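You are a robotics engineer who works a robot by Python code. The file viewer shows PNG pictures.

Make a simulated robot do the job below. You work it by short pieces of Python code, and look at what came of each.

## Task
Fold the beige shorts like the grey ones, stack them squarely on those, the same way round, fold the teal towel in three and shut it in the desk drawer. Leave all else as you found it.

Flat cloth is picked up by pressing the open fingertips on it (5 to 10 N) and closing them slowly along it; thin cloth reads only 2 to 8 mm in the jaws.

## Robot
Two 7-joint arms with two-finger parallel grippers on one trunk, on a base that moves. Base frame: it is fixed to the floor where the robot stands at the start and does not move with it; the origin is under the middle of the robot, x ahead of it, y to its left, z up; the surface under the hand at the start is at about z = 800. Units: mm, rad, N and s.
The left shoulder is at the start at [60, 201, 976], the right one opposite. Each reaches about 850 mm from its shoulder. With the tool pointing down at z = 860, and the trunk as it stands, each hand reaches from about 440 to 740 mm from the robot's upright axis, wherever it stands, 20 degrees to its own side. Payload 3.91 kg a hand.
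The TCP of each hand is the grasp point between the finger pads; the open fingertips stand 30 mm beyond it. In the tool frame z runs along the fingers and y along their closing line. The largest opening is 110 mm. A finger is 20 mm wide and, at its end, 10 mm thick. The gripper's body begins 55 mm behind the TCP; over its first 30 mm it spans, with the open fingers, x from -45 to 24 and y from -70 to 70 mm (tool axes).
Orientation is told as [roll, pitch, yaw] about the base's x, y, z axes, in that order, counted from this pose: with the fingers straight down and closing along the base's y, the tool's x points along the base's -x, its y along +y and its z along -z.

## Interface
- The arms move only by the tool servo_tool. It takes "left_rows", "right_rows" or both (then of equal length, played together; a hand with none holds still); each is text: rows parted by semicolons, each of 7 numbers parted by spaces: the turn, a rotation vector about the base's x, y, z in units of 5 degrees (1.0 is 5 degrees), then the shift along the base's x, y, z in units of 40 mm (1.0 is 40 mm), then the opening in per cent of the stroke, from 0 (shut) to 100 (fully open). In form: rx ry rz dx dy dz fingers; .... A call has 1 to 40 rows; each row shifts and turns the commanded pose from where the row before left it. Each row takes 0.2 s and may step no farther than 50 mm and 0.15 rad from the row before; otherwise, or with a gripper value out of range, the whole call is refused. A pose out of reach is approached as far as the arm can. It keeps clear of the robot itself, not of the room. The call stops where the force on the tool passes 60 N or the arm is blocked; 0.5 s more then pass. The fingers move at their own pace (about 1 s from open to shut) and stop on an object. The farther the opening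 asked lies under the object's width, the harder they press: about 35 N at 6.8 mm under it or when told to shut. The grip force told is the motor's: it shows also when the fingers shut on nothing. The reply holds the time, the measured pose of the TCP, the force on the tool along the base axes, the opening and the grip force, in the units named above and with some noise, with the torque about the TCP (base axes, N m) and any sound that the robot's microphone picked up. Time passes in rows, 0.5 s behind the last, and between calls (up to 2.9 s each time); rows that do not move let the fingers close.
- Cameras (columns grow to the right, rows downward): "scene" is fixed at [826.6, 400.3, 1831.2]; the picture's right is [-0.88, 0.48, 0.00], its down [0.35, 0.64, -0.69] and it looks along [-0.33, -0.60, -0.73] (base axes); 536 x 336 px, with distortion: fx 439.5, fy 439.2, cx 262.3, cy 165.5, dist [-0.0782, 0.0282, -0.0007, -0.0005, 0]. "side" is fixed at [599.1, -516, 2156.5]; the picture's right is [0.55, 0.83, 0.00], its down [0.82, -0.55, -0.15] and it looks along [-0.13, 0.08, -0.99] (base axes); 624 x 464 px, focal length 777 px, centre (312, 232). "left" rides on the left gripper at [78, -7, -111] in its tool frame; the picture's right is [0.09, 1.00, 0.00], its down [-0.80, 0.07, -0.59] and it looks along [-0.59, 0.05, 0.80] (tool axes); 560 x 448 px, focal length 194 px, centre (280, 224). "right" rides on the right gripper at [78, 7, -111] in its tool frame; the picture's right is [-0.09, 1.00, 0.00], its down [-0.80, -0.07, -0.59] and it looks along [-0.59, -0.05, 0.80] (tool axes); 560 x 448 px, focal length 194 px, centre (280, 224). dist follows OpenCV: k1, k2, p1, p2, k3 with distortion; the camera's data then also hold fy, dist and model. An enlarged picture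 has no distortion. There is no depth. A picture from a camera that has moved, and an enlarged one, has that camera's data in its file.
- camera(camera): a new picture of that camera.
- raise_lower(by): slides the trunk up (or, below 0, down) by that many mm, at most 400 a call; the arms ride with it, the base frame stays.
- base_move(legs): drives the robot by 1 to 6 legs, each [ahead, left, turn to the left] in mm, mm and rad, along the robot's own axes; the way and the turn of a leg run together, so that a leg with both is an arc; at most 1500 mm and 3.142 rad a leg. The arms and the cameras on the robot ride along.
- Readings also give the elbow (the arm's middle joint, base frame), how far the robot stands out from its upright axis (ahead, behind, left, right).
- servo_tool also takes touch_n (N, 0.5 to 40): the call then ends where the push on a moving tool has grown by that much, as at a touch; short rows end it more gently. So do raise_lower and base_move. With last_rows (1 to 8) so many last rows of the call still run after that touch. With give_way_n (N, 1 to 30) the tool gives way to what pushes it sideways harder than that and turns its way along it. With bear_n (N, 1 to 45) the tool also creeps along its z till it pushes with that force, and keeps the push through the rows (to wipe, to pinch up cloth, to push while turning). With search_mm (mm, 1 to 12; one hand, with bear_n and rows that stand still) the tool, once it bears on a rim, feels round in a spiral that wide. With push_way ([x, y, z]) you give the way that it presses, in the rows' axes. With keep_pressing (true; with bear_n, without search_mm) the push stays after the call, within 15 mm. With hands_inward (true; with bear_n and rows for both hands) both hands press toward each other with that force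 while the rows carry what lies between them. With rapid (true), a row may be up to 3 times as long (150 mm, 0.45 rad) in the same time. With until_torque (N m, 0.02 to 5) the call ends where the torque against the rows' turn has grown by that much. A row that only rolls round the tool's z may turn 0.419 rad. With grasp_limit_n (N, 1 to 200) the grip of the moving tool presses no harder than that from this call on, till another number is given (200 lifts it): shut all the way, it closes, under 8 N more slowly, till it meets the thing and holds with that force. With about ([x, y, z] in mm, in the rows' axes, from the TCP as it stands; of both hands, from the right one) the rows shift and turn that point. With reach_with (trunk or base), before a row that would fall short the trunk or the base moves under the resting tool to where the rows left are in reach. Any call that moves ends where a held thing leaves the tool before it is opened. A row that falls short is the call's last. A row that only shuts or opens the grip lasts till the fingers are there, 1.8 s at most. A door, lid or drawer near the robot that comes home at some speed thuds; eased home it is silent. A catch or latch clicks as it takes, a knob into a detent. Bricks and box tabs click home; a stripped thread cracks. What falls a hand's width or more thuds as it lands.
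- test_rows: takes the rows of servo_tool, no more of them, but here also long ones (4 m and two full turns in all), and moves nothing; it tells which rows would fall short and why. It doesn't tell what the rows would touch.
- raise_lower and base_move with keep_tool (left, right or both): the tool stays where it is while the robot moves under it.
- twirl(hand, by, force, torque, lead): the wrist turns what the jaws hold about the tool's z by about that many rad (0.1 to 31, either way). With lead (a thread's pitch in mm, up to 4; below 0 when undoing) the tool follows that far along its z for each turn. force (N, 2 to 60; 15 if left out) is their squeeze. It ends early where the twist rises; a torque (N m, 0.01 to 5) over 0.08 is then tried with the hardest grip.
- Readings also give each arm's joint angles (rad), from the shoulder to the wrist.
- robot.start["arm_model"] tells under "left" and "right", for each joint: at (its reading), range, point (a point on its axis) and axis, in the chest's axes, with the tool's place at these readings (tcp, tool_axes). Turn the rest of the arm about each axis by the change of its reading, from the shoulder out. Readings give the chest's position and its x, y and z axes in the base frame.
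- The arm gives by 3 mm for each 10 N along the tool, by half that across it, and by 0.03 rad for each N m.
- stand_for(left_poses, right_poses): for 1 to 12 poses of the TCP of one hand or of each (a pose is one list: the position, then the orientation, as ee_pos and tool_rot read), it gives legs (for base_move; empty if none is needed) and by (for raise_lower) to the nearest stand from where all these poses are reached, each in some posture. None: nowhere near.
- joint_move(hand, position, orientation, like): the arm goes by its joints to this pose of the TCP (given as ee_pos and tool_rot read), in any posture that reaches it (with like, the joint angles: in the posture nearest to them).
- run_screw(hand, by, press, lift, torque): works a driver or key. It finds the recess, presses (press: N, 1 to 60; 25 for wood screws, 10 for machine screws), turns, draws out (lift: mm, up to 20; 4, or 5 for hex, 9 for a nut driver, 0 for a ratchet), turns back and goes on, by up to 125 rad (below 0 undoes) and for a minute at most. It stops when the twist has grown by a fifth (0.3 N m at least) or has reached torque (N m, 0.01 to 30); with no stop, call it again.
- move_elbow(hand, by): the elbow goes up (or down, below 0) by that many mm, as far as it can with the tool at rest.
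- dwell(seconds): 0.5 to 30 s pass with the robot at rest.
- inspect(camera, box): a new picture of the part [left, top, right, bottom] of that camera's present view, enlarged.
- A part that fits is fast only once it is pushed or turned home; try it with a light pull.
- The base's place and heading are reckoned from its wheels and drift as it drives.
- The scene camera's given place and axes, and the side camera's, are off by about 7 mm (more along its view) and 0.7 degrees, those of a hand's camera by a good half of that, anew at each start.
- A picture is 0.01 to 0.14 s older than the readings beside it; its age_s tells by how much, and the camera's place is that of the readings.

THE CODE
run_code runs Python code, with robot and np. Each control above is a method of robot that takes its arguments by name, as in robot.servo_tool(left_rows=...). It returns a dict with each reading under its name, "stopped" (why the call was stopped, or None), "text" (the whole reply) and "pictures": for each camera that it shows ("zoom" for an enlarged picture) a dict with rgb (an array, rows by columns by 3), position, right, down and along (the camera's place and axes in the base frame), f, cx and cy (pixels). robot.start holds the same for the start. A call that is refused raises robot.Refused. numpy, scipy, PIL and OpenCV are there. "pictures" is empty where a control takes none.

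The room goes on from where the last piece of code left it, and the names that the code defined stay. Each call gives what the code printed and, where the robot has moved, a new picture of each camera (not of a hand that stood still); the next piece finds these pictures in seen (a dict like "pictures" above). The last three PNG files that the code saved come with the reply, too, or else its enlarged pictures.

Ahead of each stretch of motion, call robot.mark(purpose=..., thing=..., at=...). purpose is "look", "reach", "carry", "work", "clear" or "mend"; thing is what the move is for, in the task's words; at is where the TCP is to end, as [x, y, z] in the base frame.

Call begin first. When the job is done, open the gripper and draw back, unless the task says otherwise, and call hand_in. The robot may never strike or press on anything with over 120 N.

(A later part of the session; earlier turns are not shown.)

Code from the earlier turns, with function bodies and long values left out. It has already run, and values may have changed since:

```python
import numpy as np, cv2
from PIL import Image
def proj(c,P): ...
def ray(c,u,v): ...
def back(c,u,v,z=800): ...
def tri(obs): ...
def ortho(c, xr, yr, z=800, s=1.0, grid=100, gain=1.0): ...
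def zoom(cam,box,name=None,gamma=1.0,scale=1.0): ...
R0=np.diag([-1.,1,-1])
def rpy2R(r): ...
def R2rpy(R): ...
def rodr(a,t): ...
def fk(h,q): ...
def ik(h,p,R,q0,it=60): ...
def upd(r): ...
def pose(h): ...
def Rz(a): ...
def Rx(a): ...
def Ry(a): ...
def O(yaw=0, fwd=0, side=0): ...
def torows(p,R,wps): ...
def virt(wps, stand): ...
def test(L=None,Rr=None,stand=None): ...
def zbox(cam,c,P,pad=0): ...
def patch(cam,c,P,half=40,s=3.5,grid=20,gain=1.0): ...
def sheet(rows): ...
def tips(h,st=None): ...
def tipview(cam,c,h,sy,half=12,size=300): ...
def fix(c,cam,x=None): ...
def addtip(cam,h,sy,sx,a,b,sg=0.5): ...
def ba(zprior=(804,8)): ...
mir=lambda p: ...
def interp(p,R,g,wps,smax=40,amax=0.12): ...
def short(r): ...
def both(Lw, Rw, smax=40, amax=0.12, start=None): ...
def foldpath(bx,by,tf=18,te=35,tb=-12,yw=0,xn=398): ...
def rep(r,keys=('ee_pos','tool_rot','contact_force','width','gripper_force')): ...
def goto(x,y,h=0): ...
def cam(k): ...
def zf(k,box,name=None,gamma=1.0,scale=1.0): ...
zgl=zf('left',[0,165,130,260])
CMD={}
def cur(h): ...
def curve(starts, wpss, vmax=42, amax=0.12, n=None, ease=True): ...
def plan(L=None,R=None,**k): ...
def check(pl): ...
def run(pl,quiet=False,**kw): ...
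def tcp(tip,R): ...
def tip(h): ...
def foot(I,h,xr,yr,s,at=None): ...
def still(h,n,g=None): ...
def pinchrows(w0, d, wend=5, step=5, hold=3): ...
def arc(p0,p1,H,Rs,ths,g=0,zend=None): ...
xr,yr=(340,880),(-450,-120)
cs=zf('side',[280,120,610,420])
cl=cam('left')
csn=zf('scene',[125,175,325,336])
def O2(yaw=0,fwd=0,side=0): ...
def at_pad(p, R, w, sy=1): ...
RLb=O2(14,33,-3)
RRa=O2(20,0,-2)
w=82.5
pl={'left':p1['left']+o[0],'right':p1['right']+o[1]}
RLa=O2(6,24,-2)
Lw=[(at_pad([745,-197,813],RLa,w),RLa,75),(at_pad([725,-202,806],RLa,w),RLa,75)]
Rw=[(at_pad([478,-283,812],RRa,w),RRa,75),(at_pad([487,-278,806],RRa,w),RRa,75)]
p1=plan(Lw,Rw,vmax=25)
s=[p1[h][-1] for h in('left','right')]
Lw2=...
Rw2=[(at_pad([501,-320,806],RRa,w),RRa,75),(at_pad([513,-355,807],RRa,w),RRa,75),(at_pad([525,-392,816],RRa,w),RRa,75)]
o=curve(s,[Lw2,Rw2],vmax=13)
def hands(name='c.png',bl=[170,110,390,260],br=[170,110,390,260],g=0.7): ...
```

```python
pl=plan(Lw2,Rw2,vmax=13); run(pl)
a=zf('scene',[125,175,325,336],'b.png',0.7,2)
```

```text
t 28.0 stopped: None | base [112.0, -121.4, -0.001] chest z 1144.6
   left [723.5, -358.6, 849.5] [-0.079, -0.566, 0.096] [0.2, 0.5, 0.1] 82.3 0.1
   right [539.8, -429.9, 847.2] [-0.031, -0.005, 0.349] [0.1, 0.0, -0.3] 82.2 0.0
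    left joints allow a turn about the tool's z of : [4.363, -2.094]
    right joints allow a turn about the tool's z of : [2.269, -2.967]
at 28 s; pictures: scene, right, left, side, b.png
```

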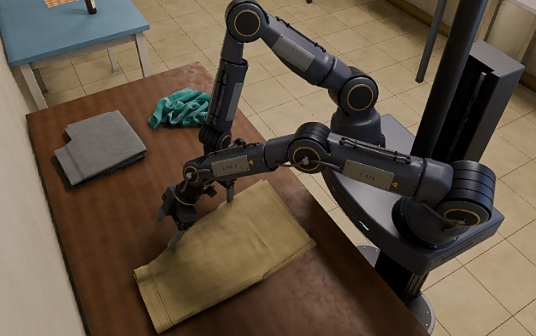

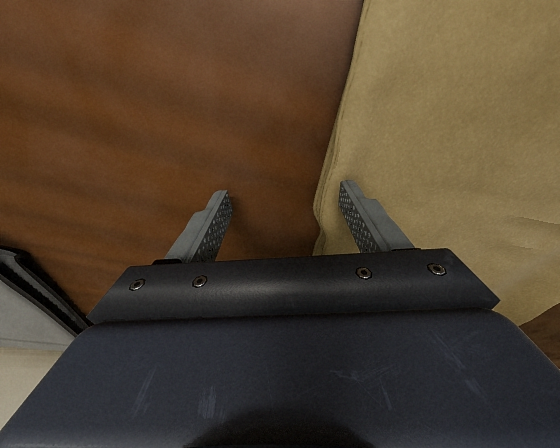

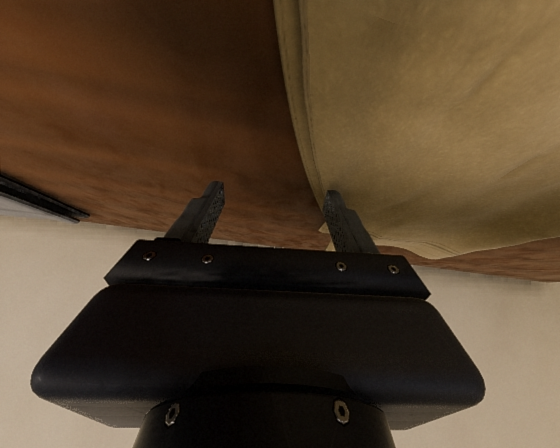

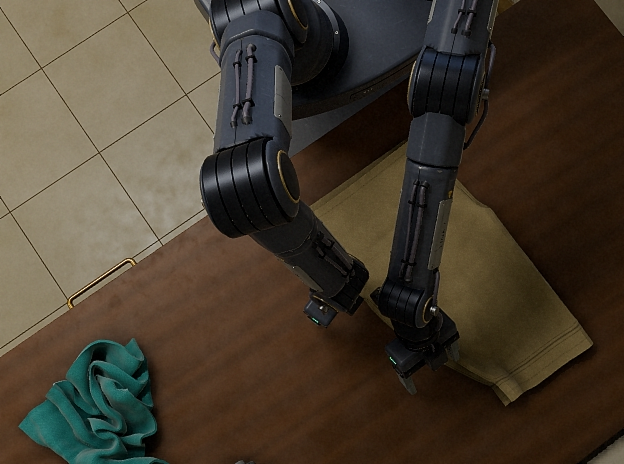

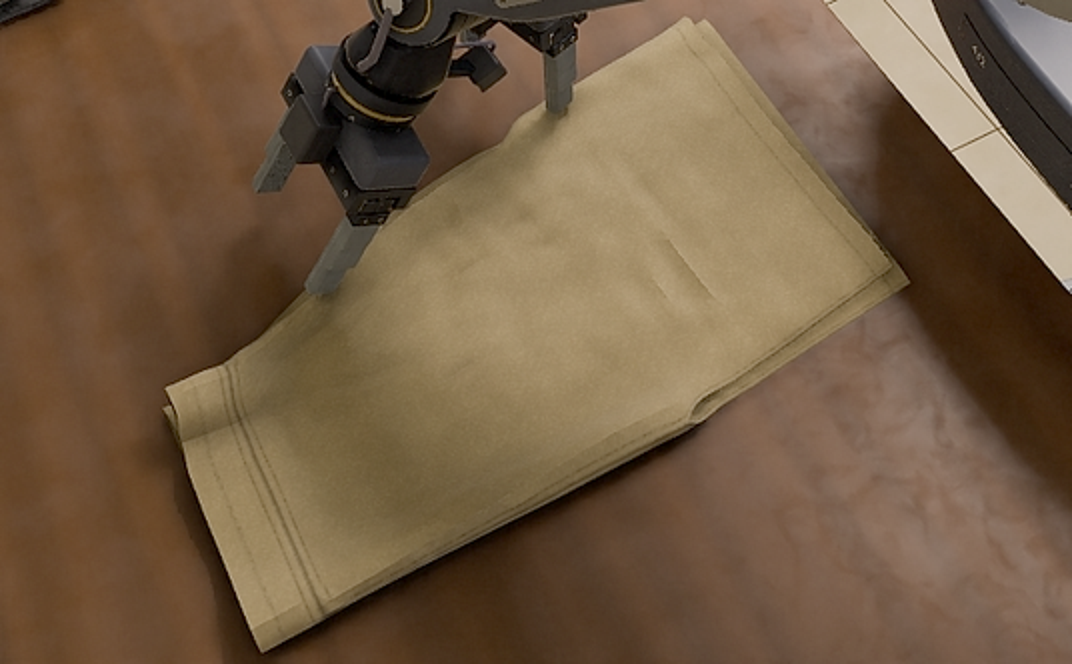

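```python
xr,yr=(340,880),(-450,-70)
cs=zf('side',[280,120,610,420]); csn=zf('scene',[125,175,325,336])
sheet([[ortho(c,xr,yr,z=806,s=1.7,grid=50,gain=g) for c,g in((cs,1.5),(csn,1.1))]]).save('a.png')
xr,yr=(650,990),(-1010,-640)
zgr=zf('scene',[45,100,155,200])
sheet([[ortho(c,xr,yr,z=822,s=2,grid=50,gain=g) for c,g in((zgr,1.4),(zgl,1.4))]]).save('b.png')
Image.fromarray((255*(zgl['rgb']/255.)**0.6).astype(np.uint8)).resize((1120,896),Image.BICUBIC).save('c.png')
```

```text
at 28 s; pictures: a.png, b.png, c.png
```

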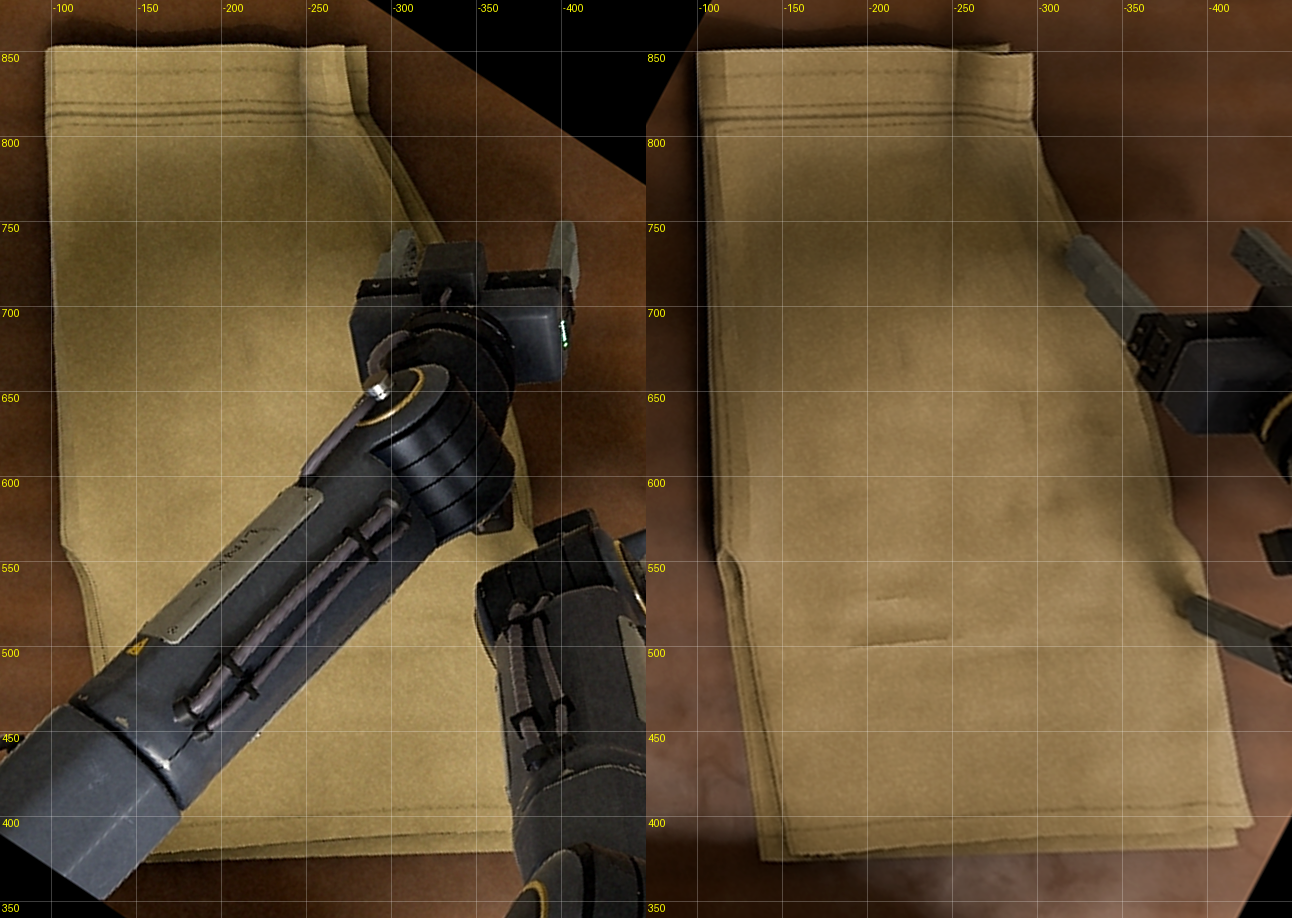

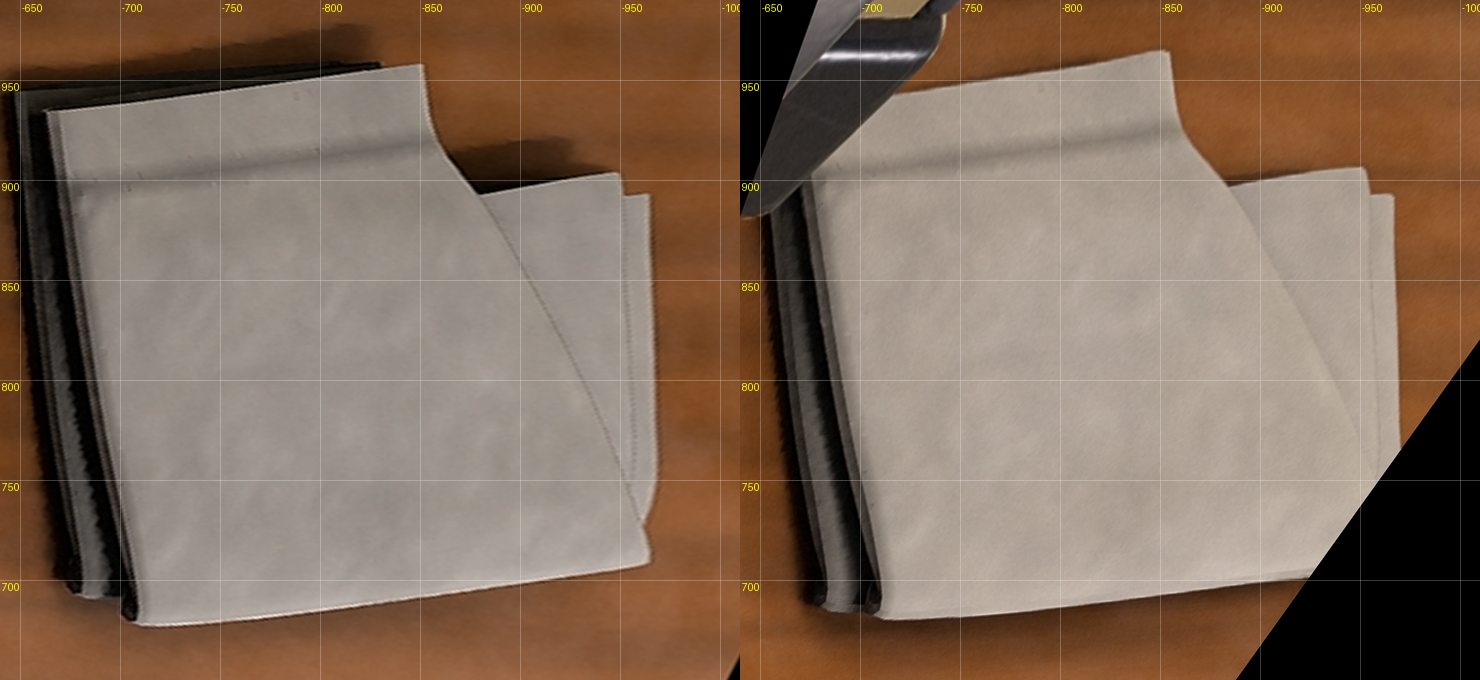

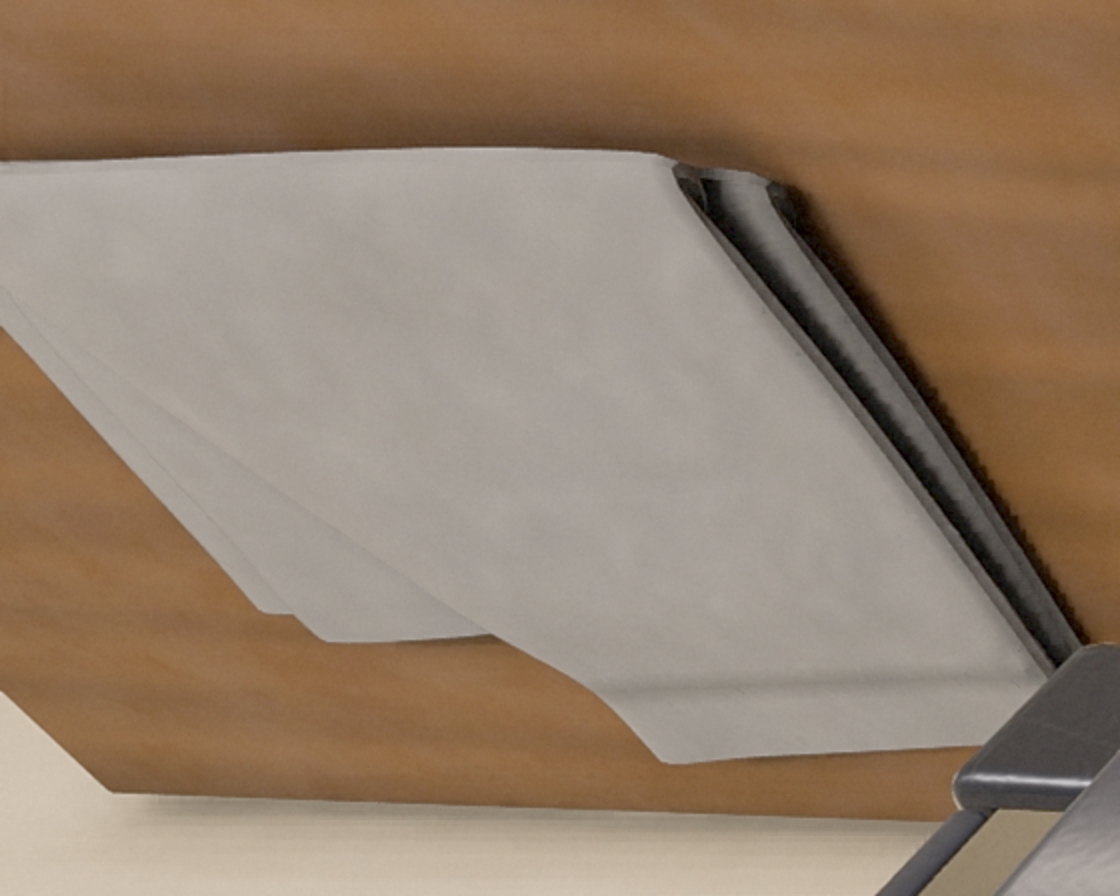

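```python
RL=O2(-88.3); RR=O2(91.7); G=62/1.1
robot.mark(purpose='reach',thing='beige shorts',at=[587,-128,835])
Lw=[(tcp([700,-270,865],O2(-25,20)),O2(-25,20),68),(tcp([600,-145,850],O2(-78,3)),O2(-78,3),G),(tcp([587,-128,822],RL),RL,G)]
Rw=[(tcp([545,-420,850],O2(40)),O2(40),68),(tcp([588,-368,845],O2(84)),O2(84),G),(tcp([594,-362,820],RR),RR,G)]
pl=plan(Lw,Rw,amax=0.135)
if check(pl): run(pl)
cl,cr=cam('left'),cam('right')
A=foot(ortho(cl,(520,660),(-200,-60),808,4,20,1.4),'left',(520,660),(-200,-60),4)
B=foot(ortho(cr,(520,660),(-440,-300),806,4,20,1.4),'right',(520,660),(-440,-300),4)
sheet([[A,B]]).save('a.png')
```

```text
15 rows: every row is in reach
t 32.0 stopped: None | base [112.0, -121.4, -0.001] chest z 1144.1
   left [587.2, -127.7, 852.1] [-0.003, -0.005, -1.539] [0.0, 0.5, 0.2] 61.3 0.1
   right [593.5, -361.7, 850.1] [-0.002, -0.003, 1.602] [0.3, 0.0, 0.0] 63.1 0.1
    left joints allow a turn about the tool's z of : [2.618, -4.712]
    right joints allow a turn about the tool's z of : [5.585, -2.094]
at 32 s; pictures: scene, right, left, side, a.png
```

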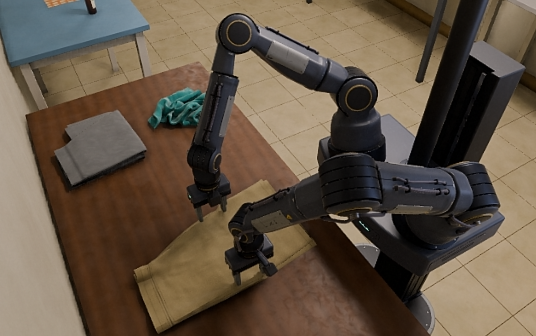

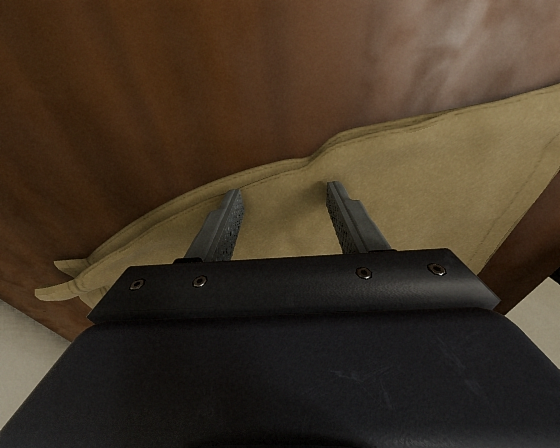

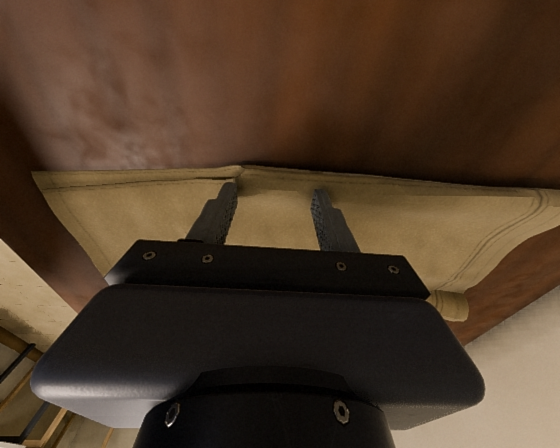

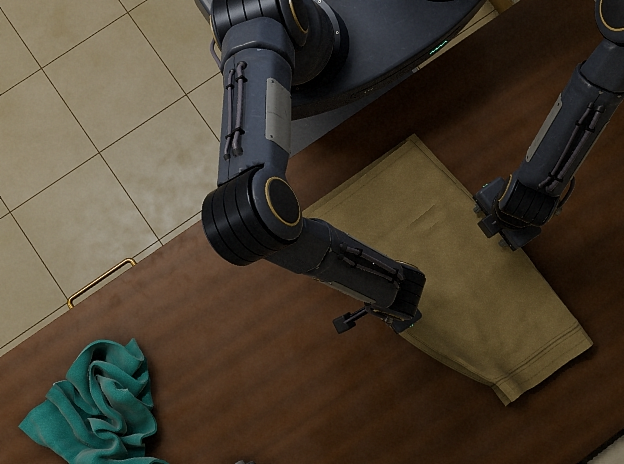

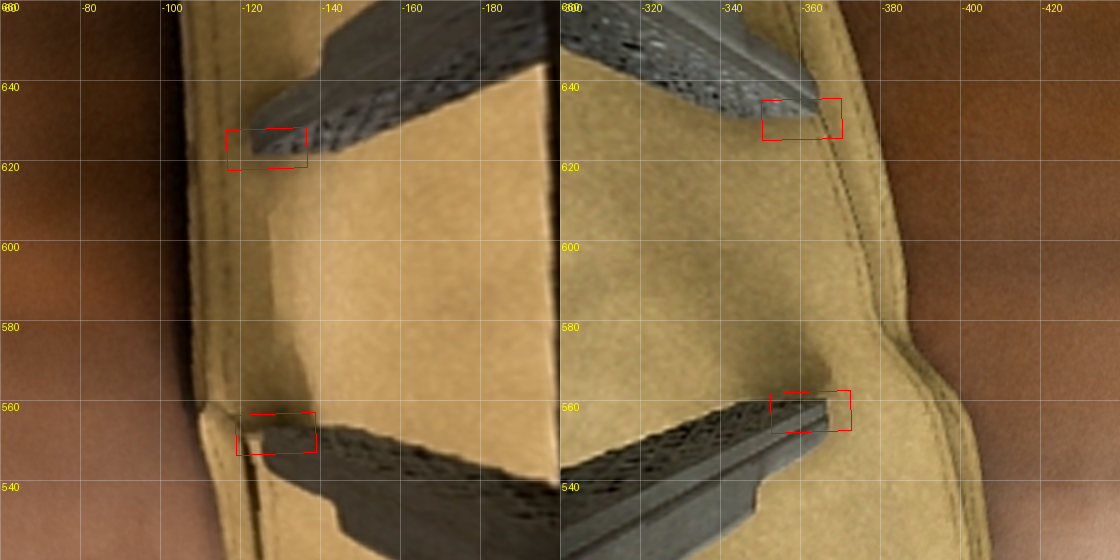

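```python
run(plan([(tcp([588,-130,809],RL),RL,G)],[(tcp([594.5,-353,808],RR),RR,G)],n=2),quiet=True)
r=rep(robot.servo_tool(left_rows=still('left',5),right_rows=still('right',5),bear_n=9)); print(tip('left'),tip('right'))
r=rep(robot.servo_tool(left_rows=pinchrows(62,[0,0,0],step=4.5),right_rows=pinchrows(62,[0,0,0],step=4.5),bear_n=9)); print(tip('left'),tip('right'))
CMD.update(left=0,right=0)
hands(bl=[210,120,350,250],br=[210,120,350,250],g=0.6)
```

```text
t 34.7 stopped: None | base [111.9, -121.4, -0.001] chest z 1144.2
   left [588.3, -130.9, 835.3] [0.009, 0.002, -1.541] [-0.6, -0.4, 9.0] 61.3 0.0
   right [595.1, -353.7, 834.3] [0.0, -0.003, 1.602] [-0.8, -0.6, 8.3] 61.0 0.1
    left_mean force : [-0.21, -0.19, 6.13]
    right_mean force : [-0.26, -0.25, 6.23]
    left joints allow a turn about the tool's z of : [2.618, -4.712]
    right joints allow a turn about the tool's z of : [5.585, -2.269]
[ 588.6 -130.8  805.3] [ 595.1 -353.6  804.3]
t 40.3 stopped: None | base [112.0, -121.4, -0.001] chest z 1144.1
   left [588.6, -131.0, 835.6] [0.003, -0.004, -1.536] [0.5, -1.7, 8.9] 8.2 35.0
   right [597.3, -352.7, 838.4] [-0.009, 0.002, 1.599] [2.4, 0.4, 10.2] 9.8 32.9
    left_mean force : [0.56, -0.82, 9.05]
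    right_mean force : [0.63, 0.0, 9.67]
    left joints allow a turn about the tool's z of : [2.618, -4.712]
    right joints allow a turn about the tool's z of : [5.585, -2.269]
[ 588.7 -131.1  805.6] [ 597.6 -352.8  808.4]
at 40 s; pictures: scene, right, left, side, c.png
```

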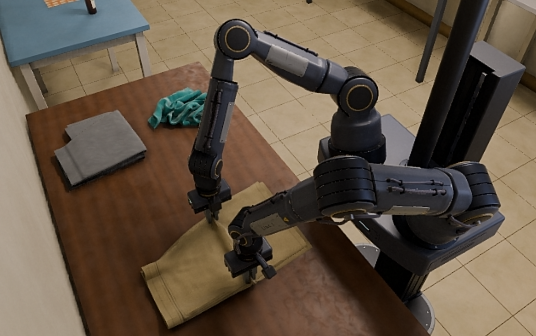

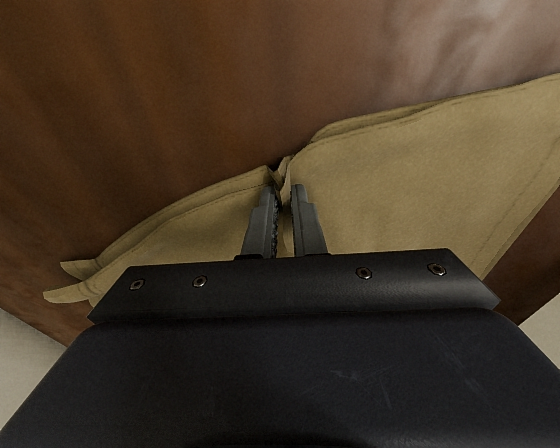

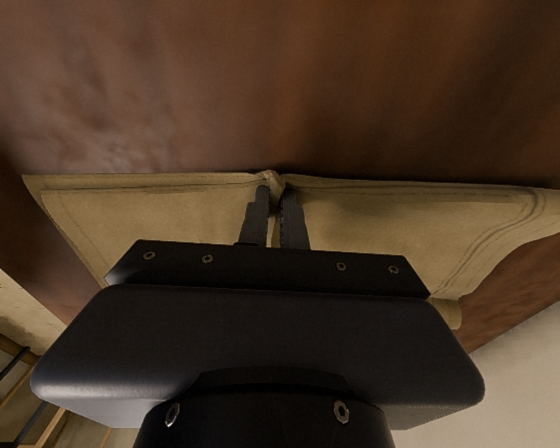

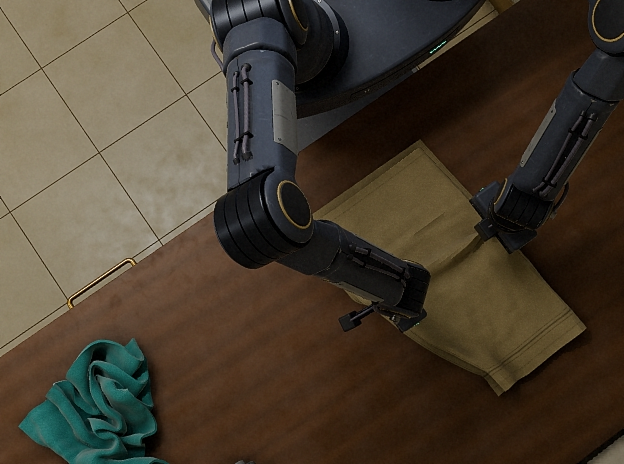

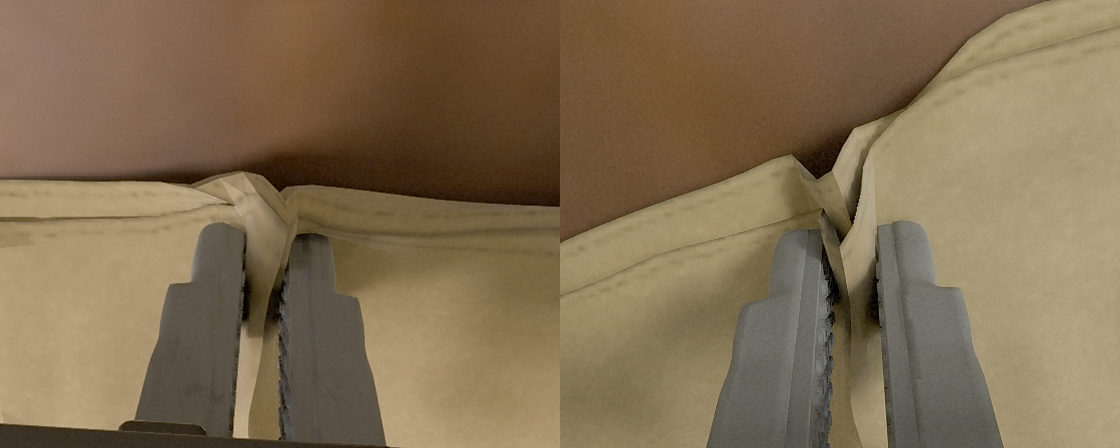

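```python
tl,tr=tip('left'),tip('right'); RL,RR=pose('left')[1],pose('right')[1]
robot.mark(purpose='work',thing='beige shorts',at=[600,-131,1160])
def up(t,R,z,dx=0,tilt=0):
    R2=Rz(2)@Ry(-tilt)@Rz(-2)@R; return (tcp([t[0]+dx,t[1],z],R2),R2,0)
pl=plan([up(tl,RL,950),up(tl,RL,1060,3,5),up(tl,RL,1130,40,18)],[up(tr,RR,950),up(tr,RR,1060,3,5),up(tr,RR,1130,40,18)],vmax=26)
if check(pl): run(pl)
a=zf('scene',[150,60,370,300],'b.png',0.7,2)
```

```text
15 rows: every row is in reach
t 44.0 stopped: None | base [112.0, -121.4, -0.001] chest z 1144.8
   left [618.8, -130.7, 1154.8] [0.311, 0.004, -1.538] [0.1, -0.6, -1.2] 7.5 32.6
   right [626.1, -353.3, 1153.6] [-0.314, 0.002, 1.6] [0.9, 0.1, -1.4] 7.8 26.0
    left joints allow a turn about the tool's z of : [2.618, -4.712]
    right joints allow a turn about the tool's z of : [4.363, -2.094]
at 44 s; pictures: scene, right, left, side, b.png
```

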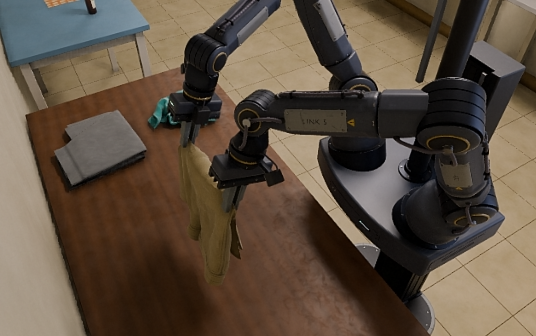

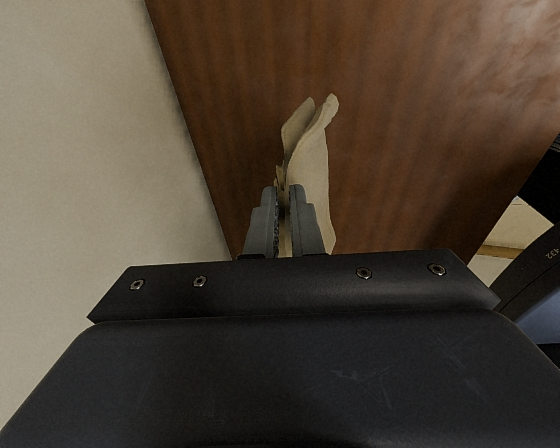

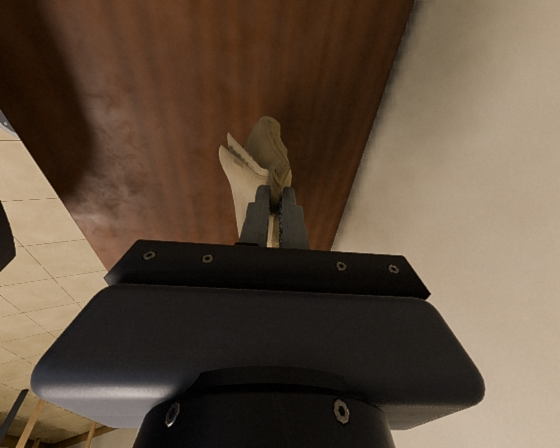

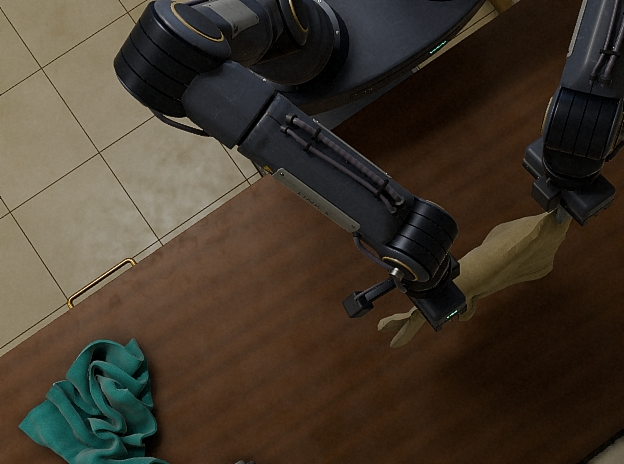

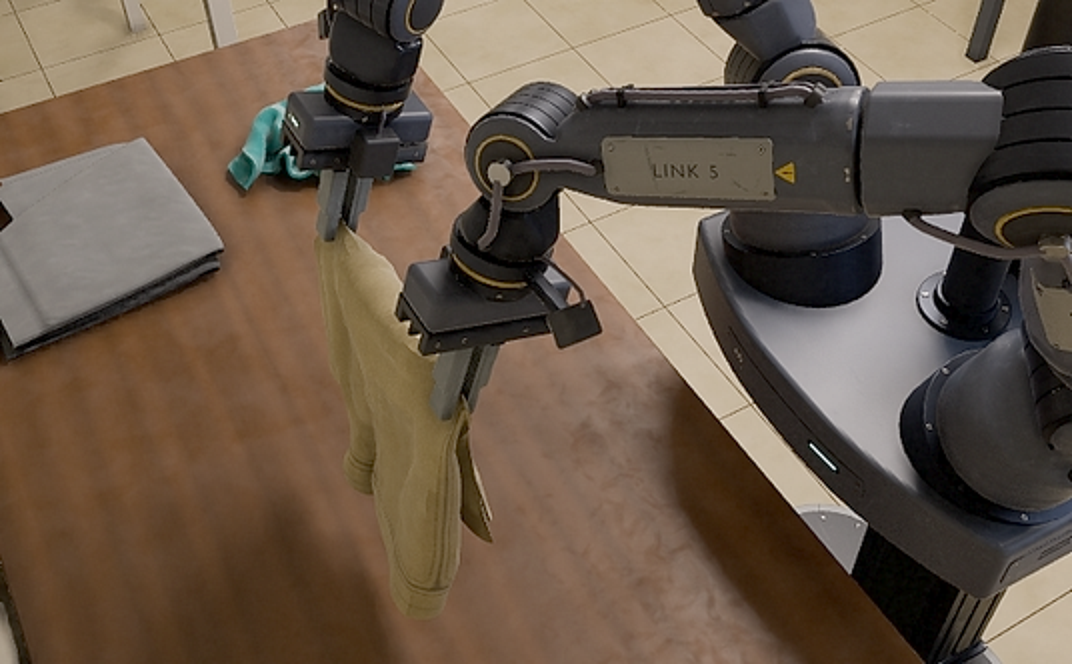

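```python
robot.mark(purpose='carry',thing='beige shorts',at=[690,-720,860])
r=rep(robot.base_move(legs=[goto(155,-755,5.6)])); print(tip('left'),tip('right'))
```

```text
t 48.3 stopped: None | base [159.3, -744.2, 0.111] chest z 1144.8
   left [660.0, -696.9, 1154.4] [0.309, 0.002, -1.426] [0.6, -1.1, -1.2] 7.5 32.3
   right [692.1, -917.9, 1153.8] [-0.314, 0.0, 1.714] [0.7, 0.8, -1.5] 7.8 26.2
[ 669.  -695.5 1125.8] [ 701.3 -916.6 1125.3]
at 48 s; pictures: scene, right, left, side
```

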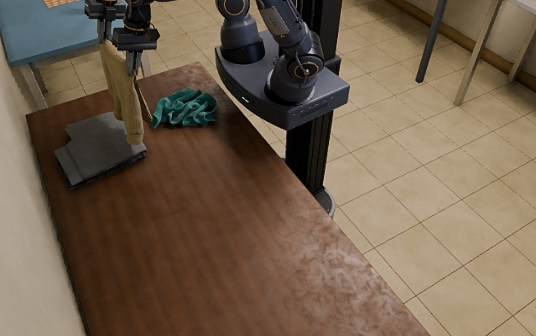

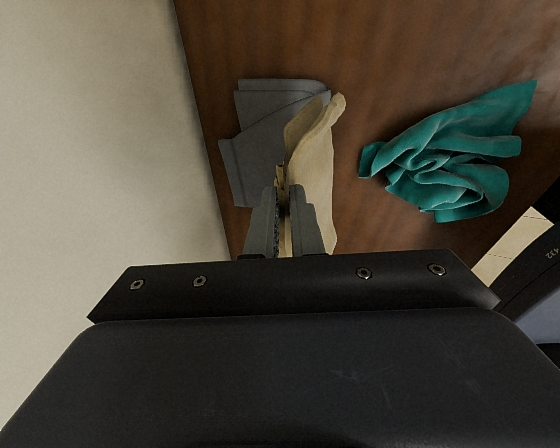

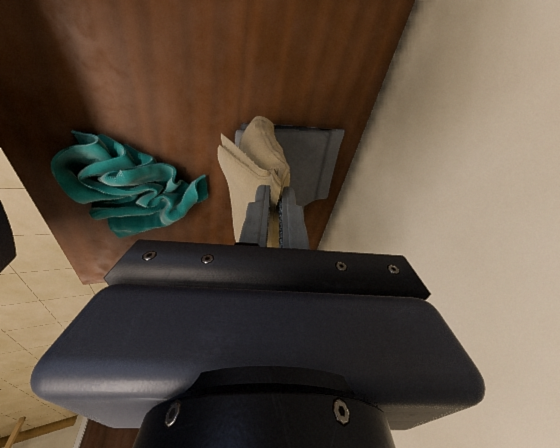

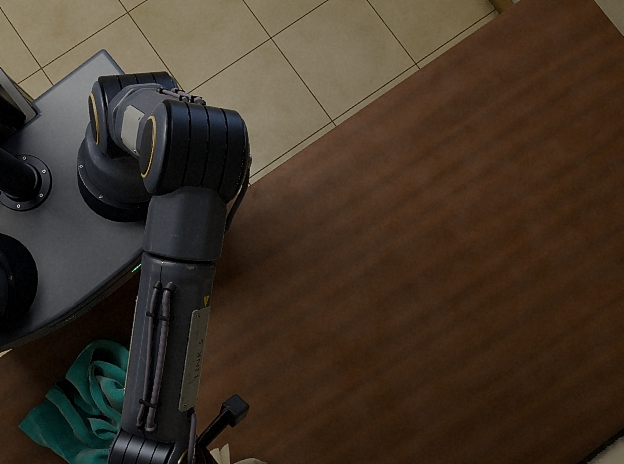

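```python
gl=zf('left',[200,95,380,240]); gr=zf('right',[190,55,370,220])
xr,yr=(620,1040),(-1010,-630)
sheet([[ortho(c,xr,yr,z=823,s=1.8,grid=50,gain=1.5) for c in(gl,gr)]]).save('a.png')
twl=zf('left',[45,115,215,250],'b.png',0.6,2); twr=zf('right',[350,70,545,230],'c.png',0.6,2)
cl,cr=cam('left'),cam('right')
print('wall',back(cl,380,100,800),back(cl,345,205,800),back(cr,186,60,800),back(cr,212,190,800))
```

```text
wall [1020.6 -583.7  800. ] [1063.1 -880.6  800. ] [1025.5 -996.5  800. ] [1023.7 -687.3  800. ]
at 49 s; pictures: a.png, b.png, c.png
```

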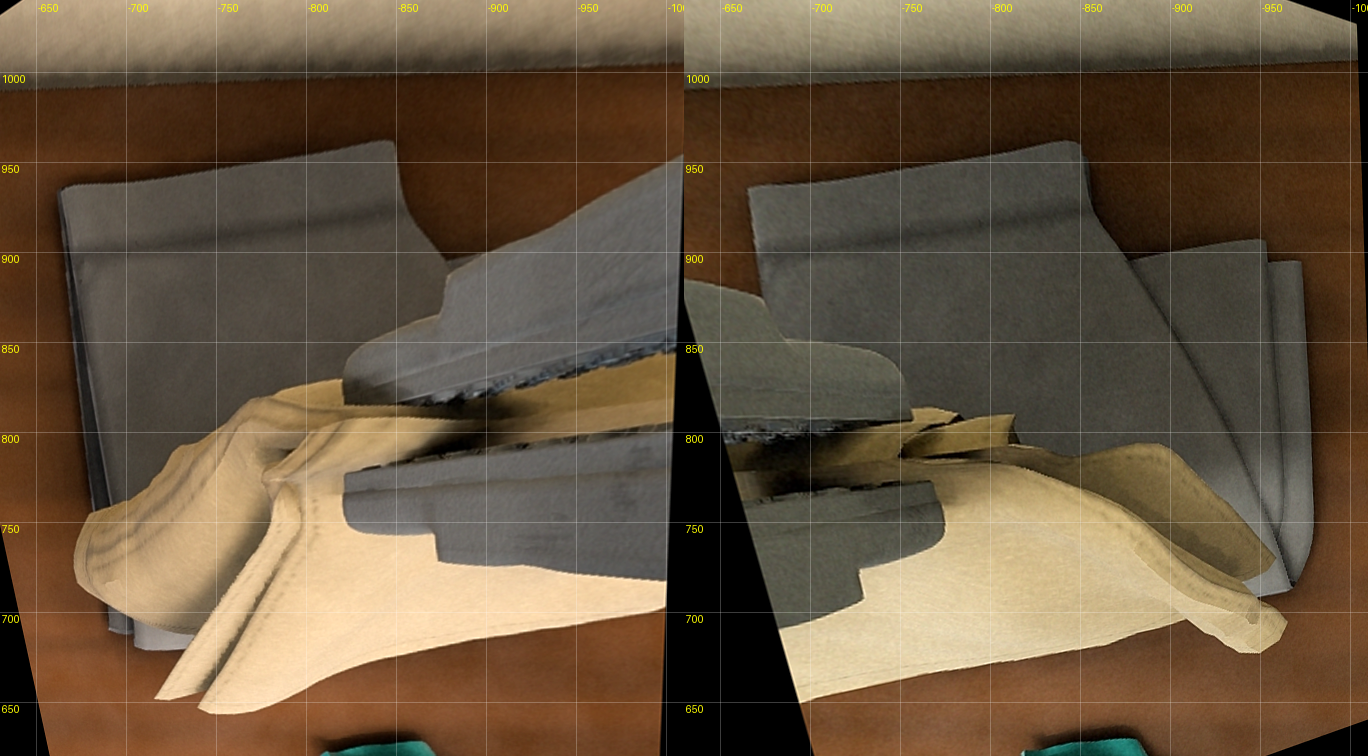

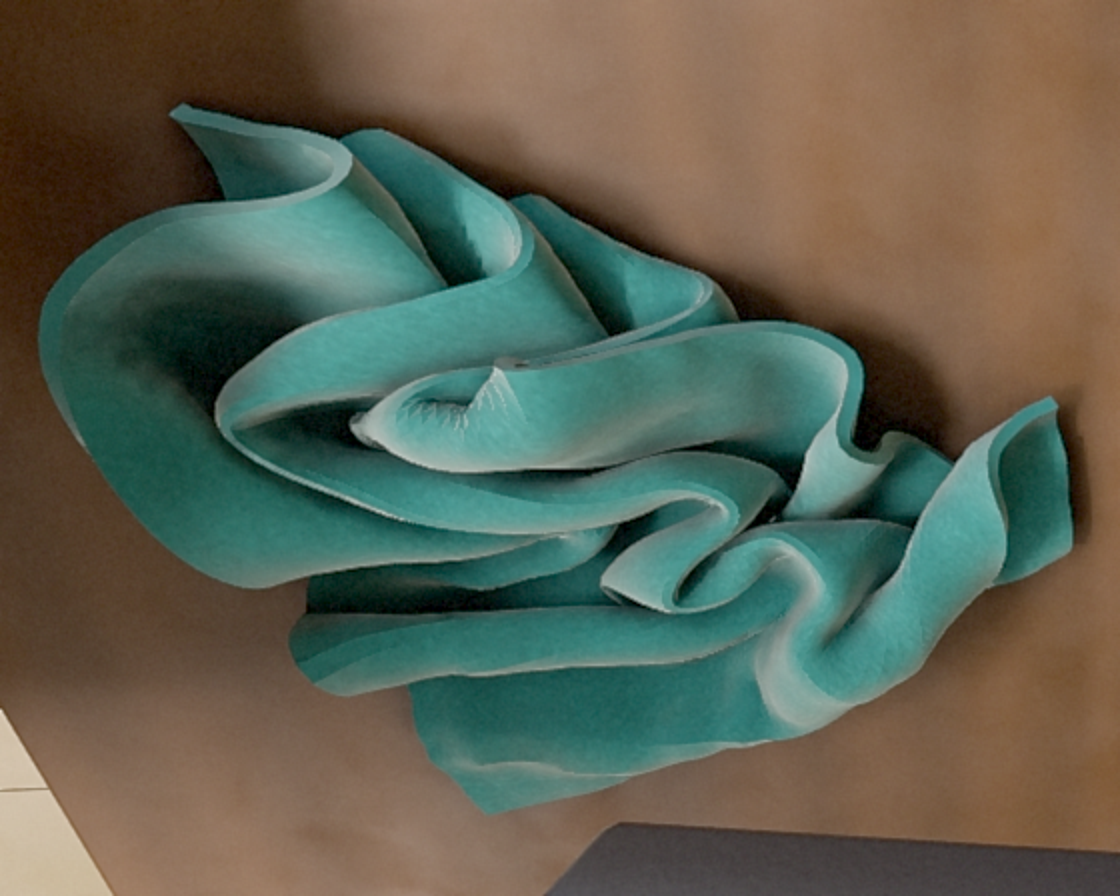

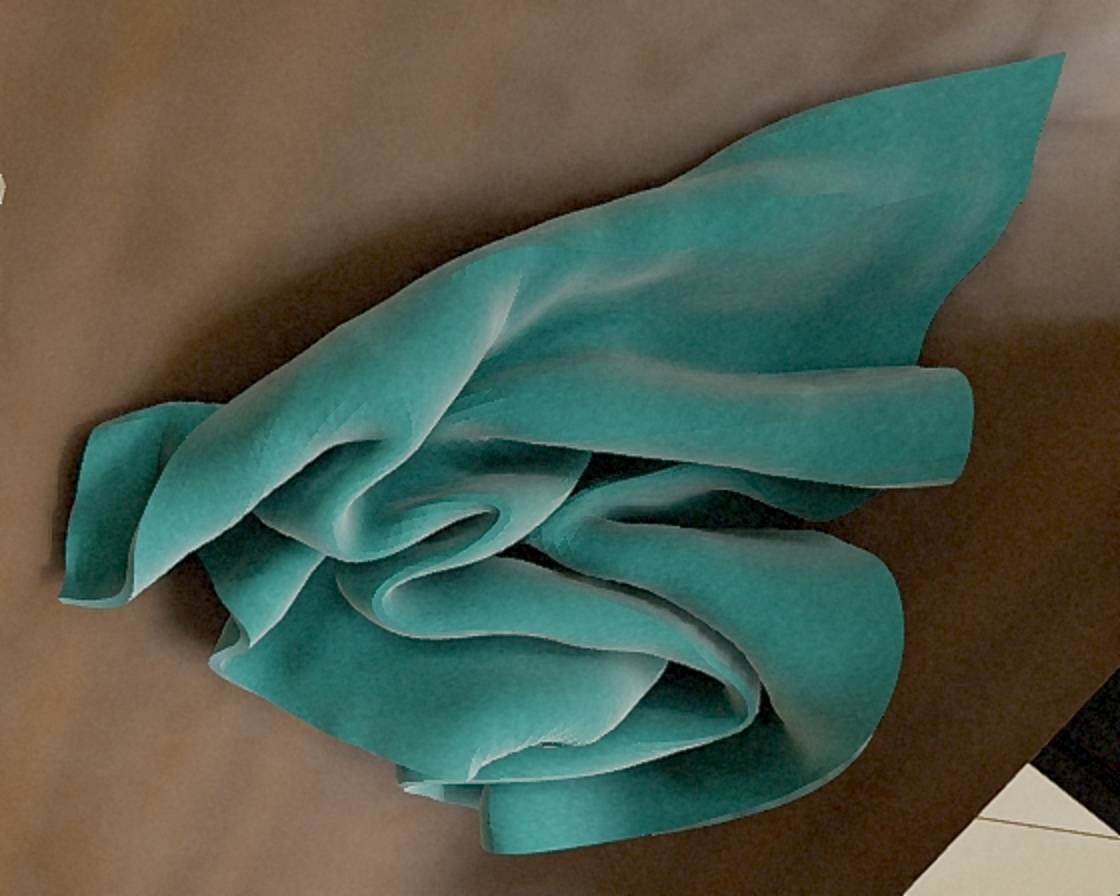

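```python
ang=7.4; u=Rz(ang)@[1,0,0]
def RT(h,tilt): return Rz(7.6)@Ry(-tilt)@Rz(-90 if h=='left' else 90)@R0
E={'left':np.array([706,-719,0.]),'right':np.array([736.5,-940.3,0.])}
def W(h,s,z,tilt,g=0): return (tcp(E[h]+s*u+[0,0,z],RT(h,tilt)),RT(h,tilt),g)
pa=plan(*[[W(h,130,1112,32),W(h,250,1082,44)] for h in('left','right')],vmax=28)
o=curve([pa[h][-1] for h in('left','right')],[[W(h,130,965,46),W(h,12,853,48),W(h,0,842,48)] for h in('left','right')],vmax=20)
if check({'left':pa['left']+o[0],'right':pa['right']+o[1]}):
    run(pa); a=zf('scene',[10,20,170,200],'b.png',0.7,2)
```

```text
33 rows: every row is in reach
t 52.5 stopped: None | base [159.3, -744.2, 0.111] chest z 1145.2
   left [933.3, -690.7, 1103.5] [0.766, -0.002, -1.44] [0.1, -0.8, -1.6] 7.2 32.0
   right [964.1, -911.7, 1102.9] [-0.766, 0.002, 1.7] [1.6, -0.4, -1.2] 7.6 25.7
    left joints allow a turn about the tool's z of : [2.094, -4.014]
    right joints allow a turn about the tool's z of : [5.061, -1.745]
at 53 s; pictures: scene, right, left, side, b.png
```

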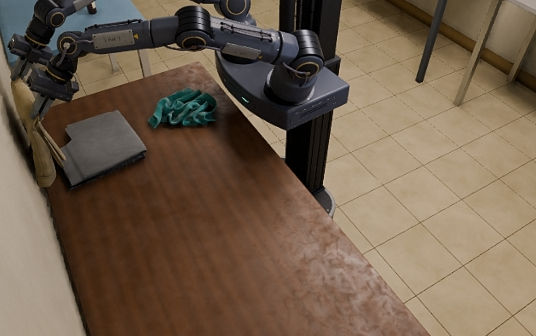

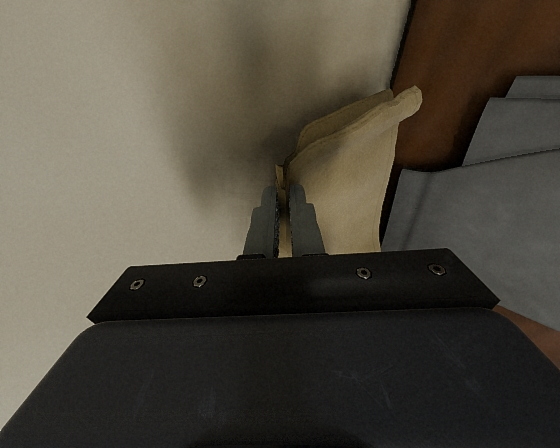

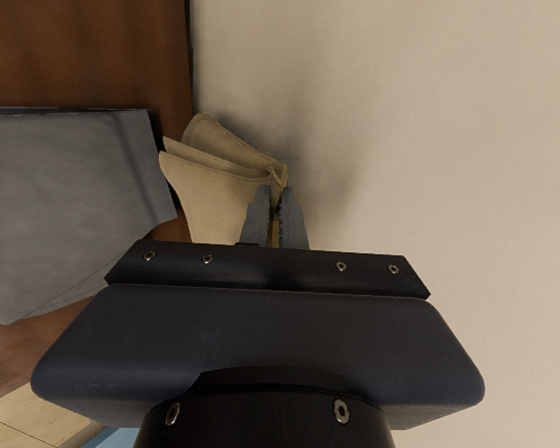

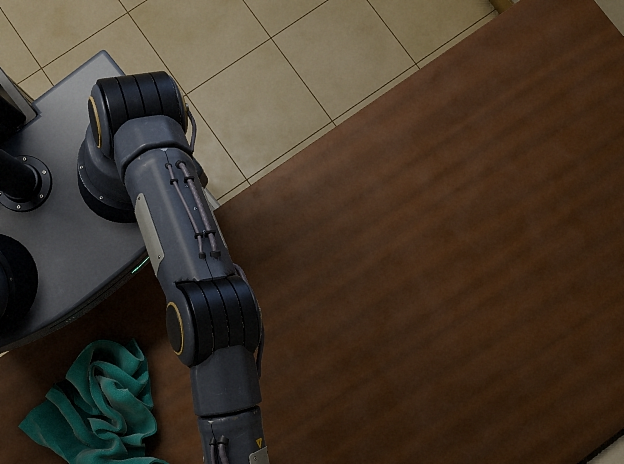

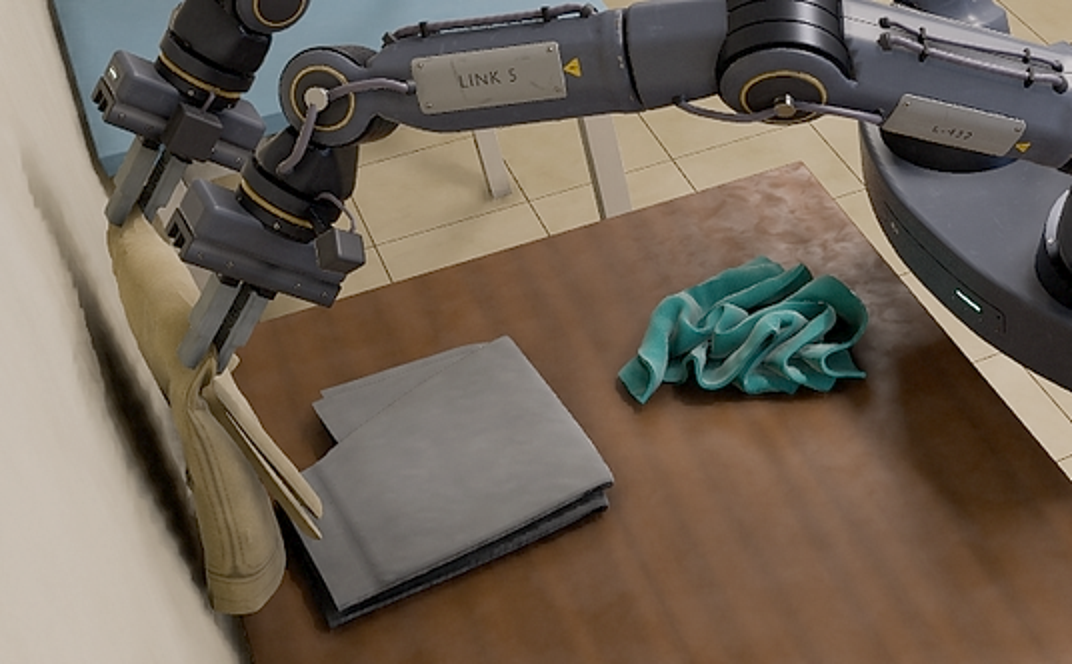

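```python
pl=plan(*[[W(h,130,968,46),W(h,14,853,48),W(h,6,846,48)] for h in('left','right')],vmax=20)
run(pl); a=zf('scene',[30,70,190,210],'b.png',0.7,2); print(tip('left'),tip('right'))
```

```text
t 59.8 stopped: None | base [159.4, -744.2, 0.111] chest z 1143.6
   left [689.8, -720.9, 865.9] [0.836, 0.0, -1.436] [1.1, -0.3, 0.6] 7.2 31.7
   right [719.7, -942.4, 866.8] [-0.836, 0.002, 1.705] [2.4, -1.0, -0.5] 7.6 24.6
    left joints allow a turn about the tool's z of : [5.411, -2.967]
    right joints allow a turn about the tool's z of : [4.014, -3.316]
[ 711.9 -717.9  845.8] [ 741.8 -939.5  846.7]
at 60 s; pictures: scene, right, left, side, b.png
```

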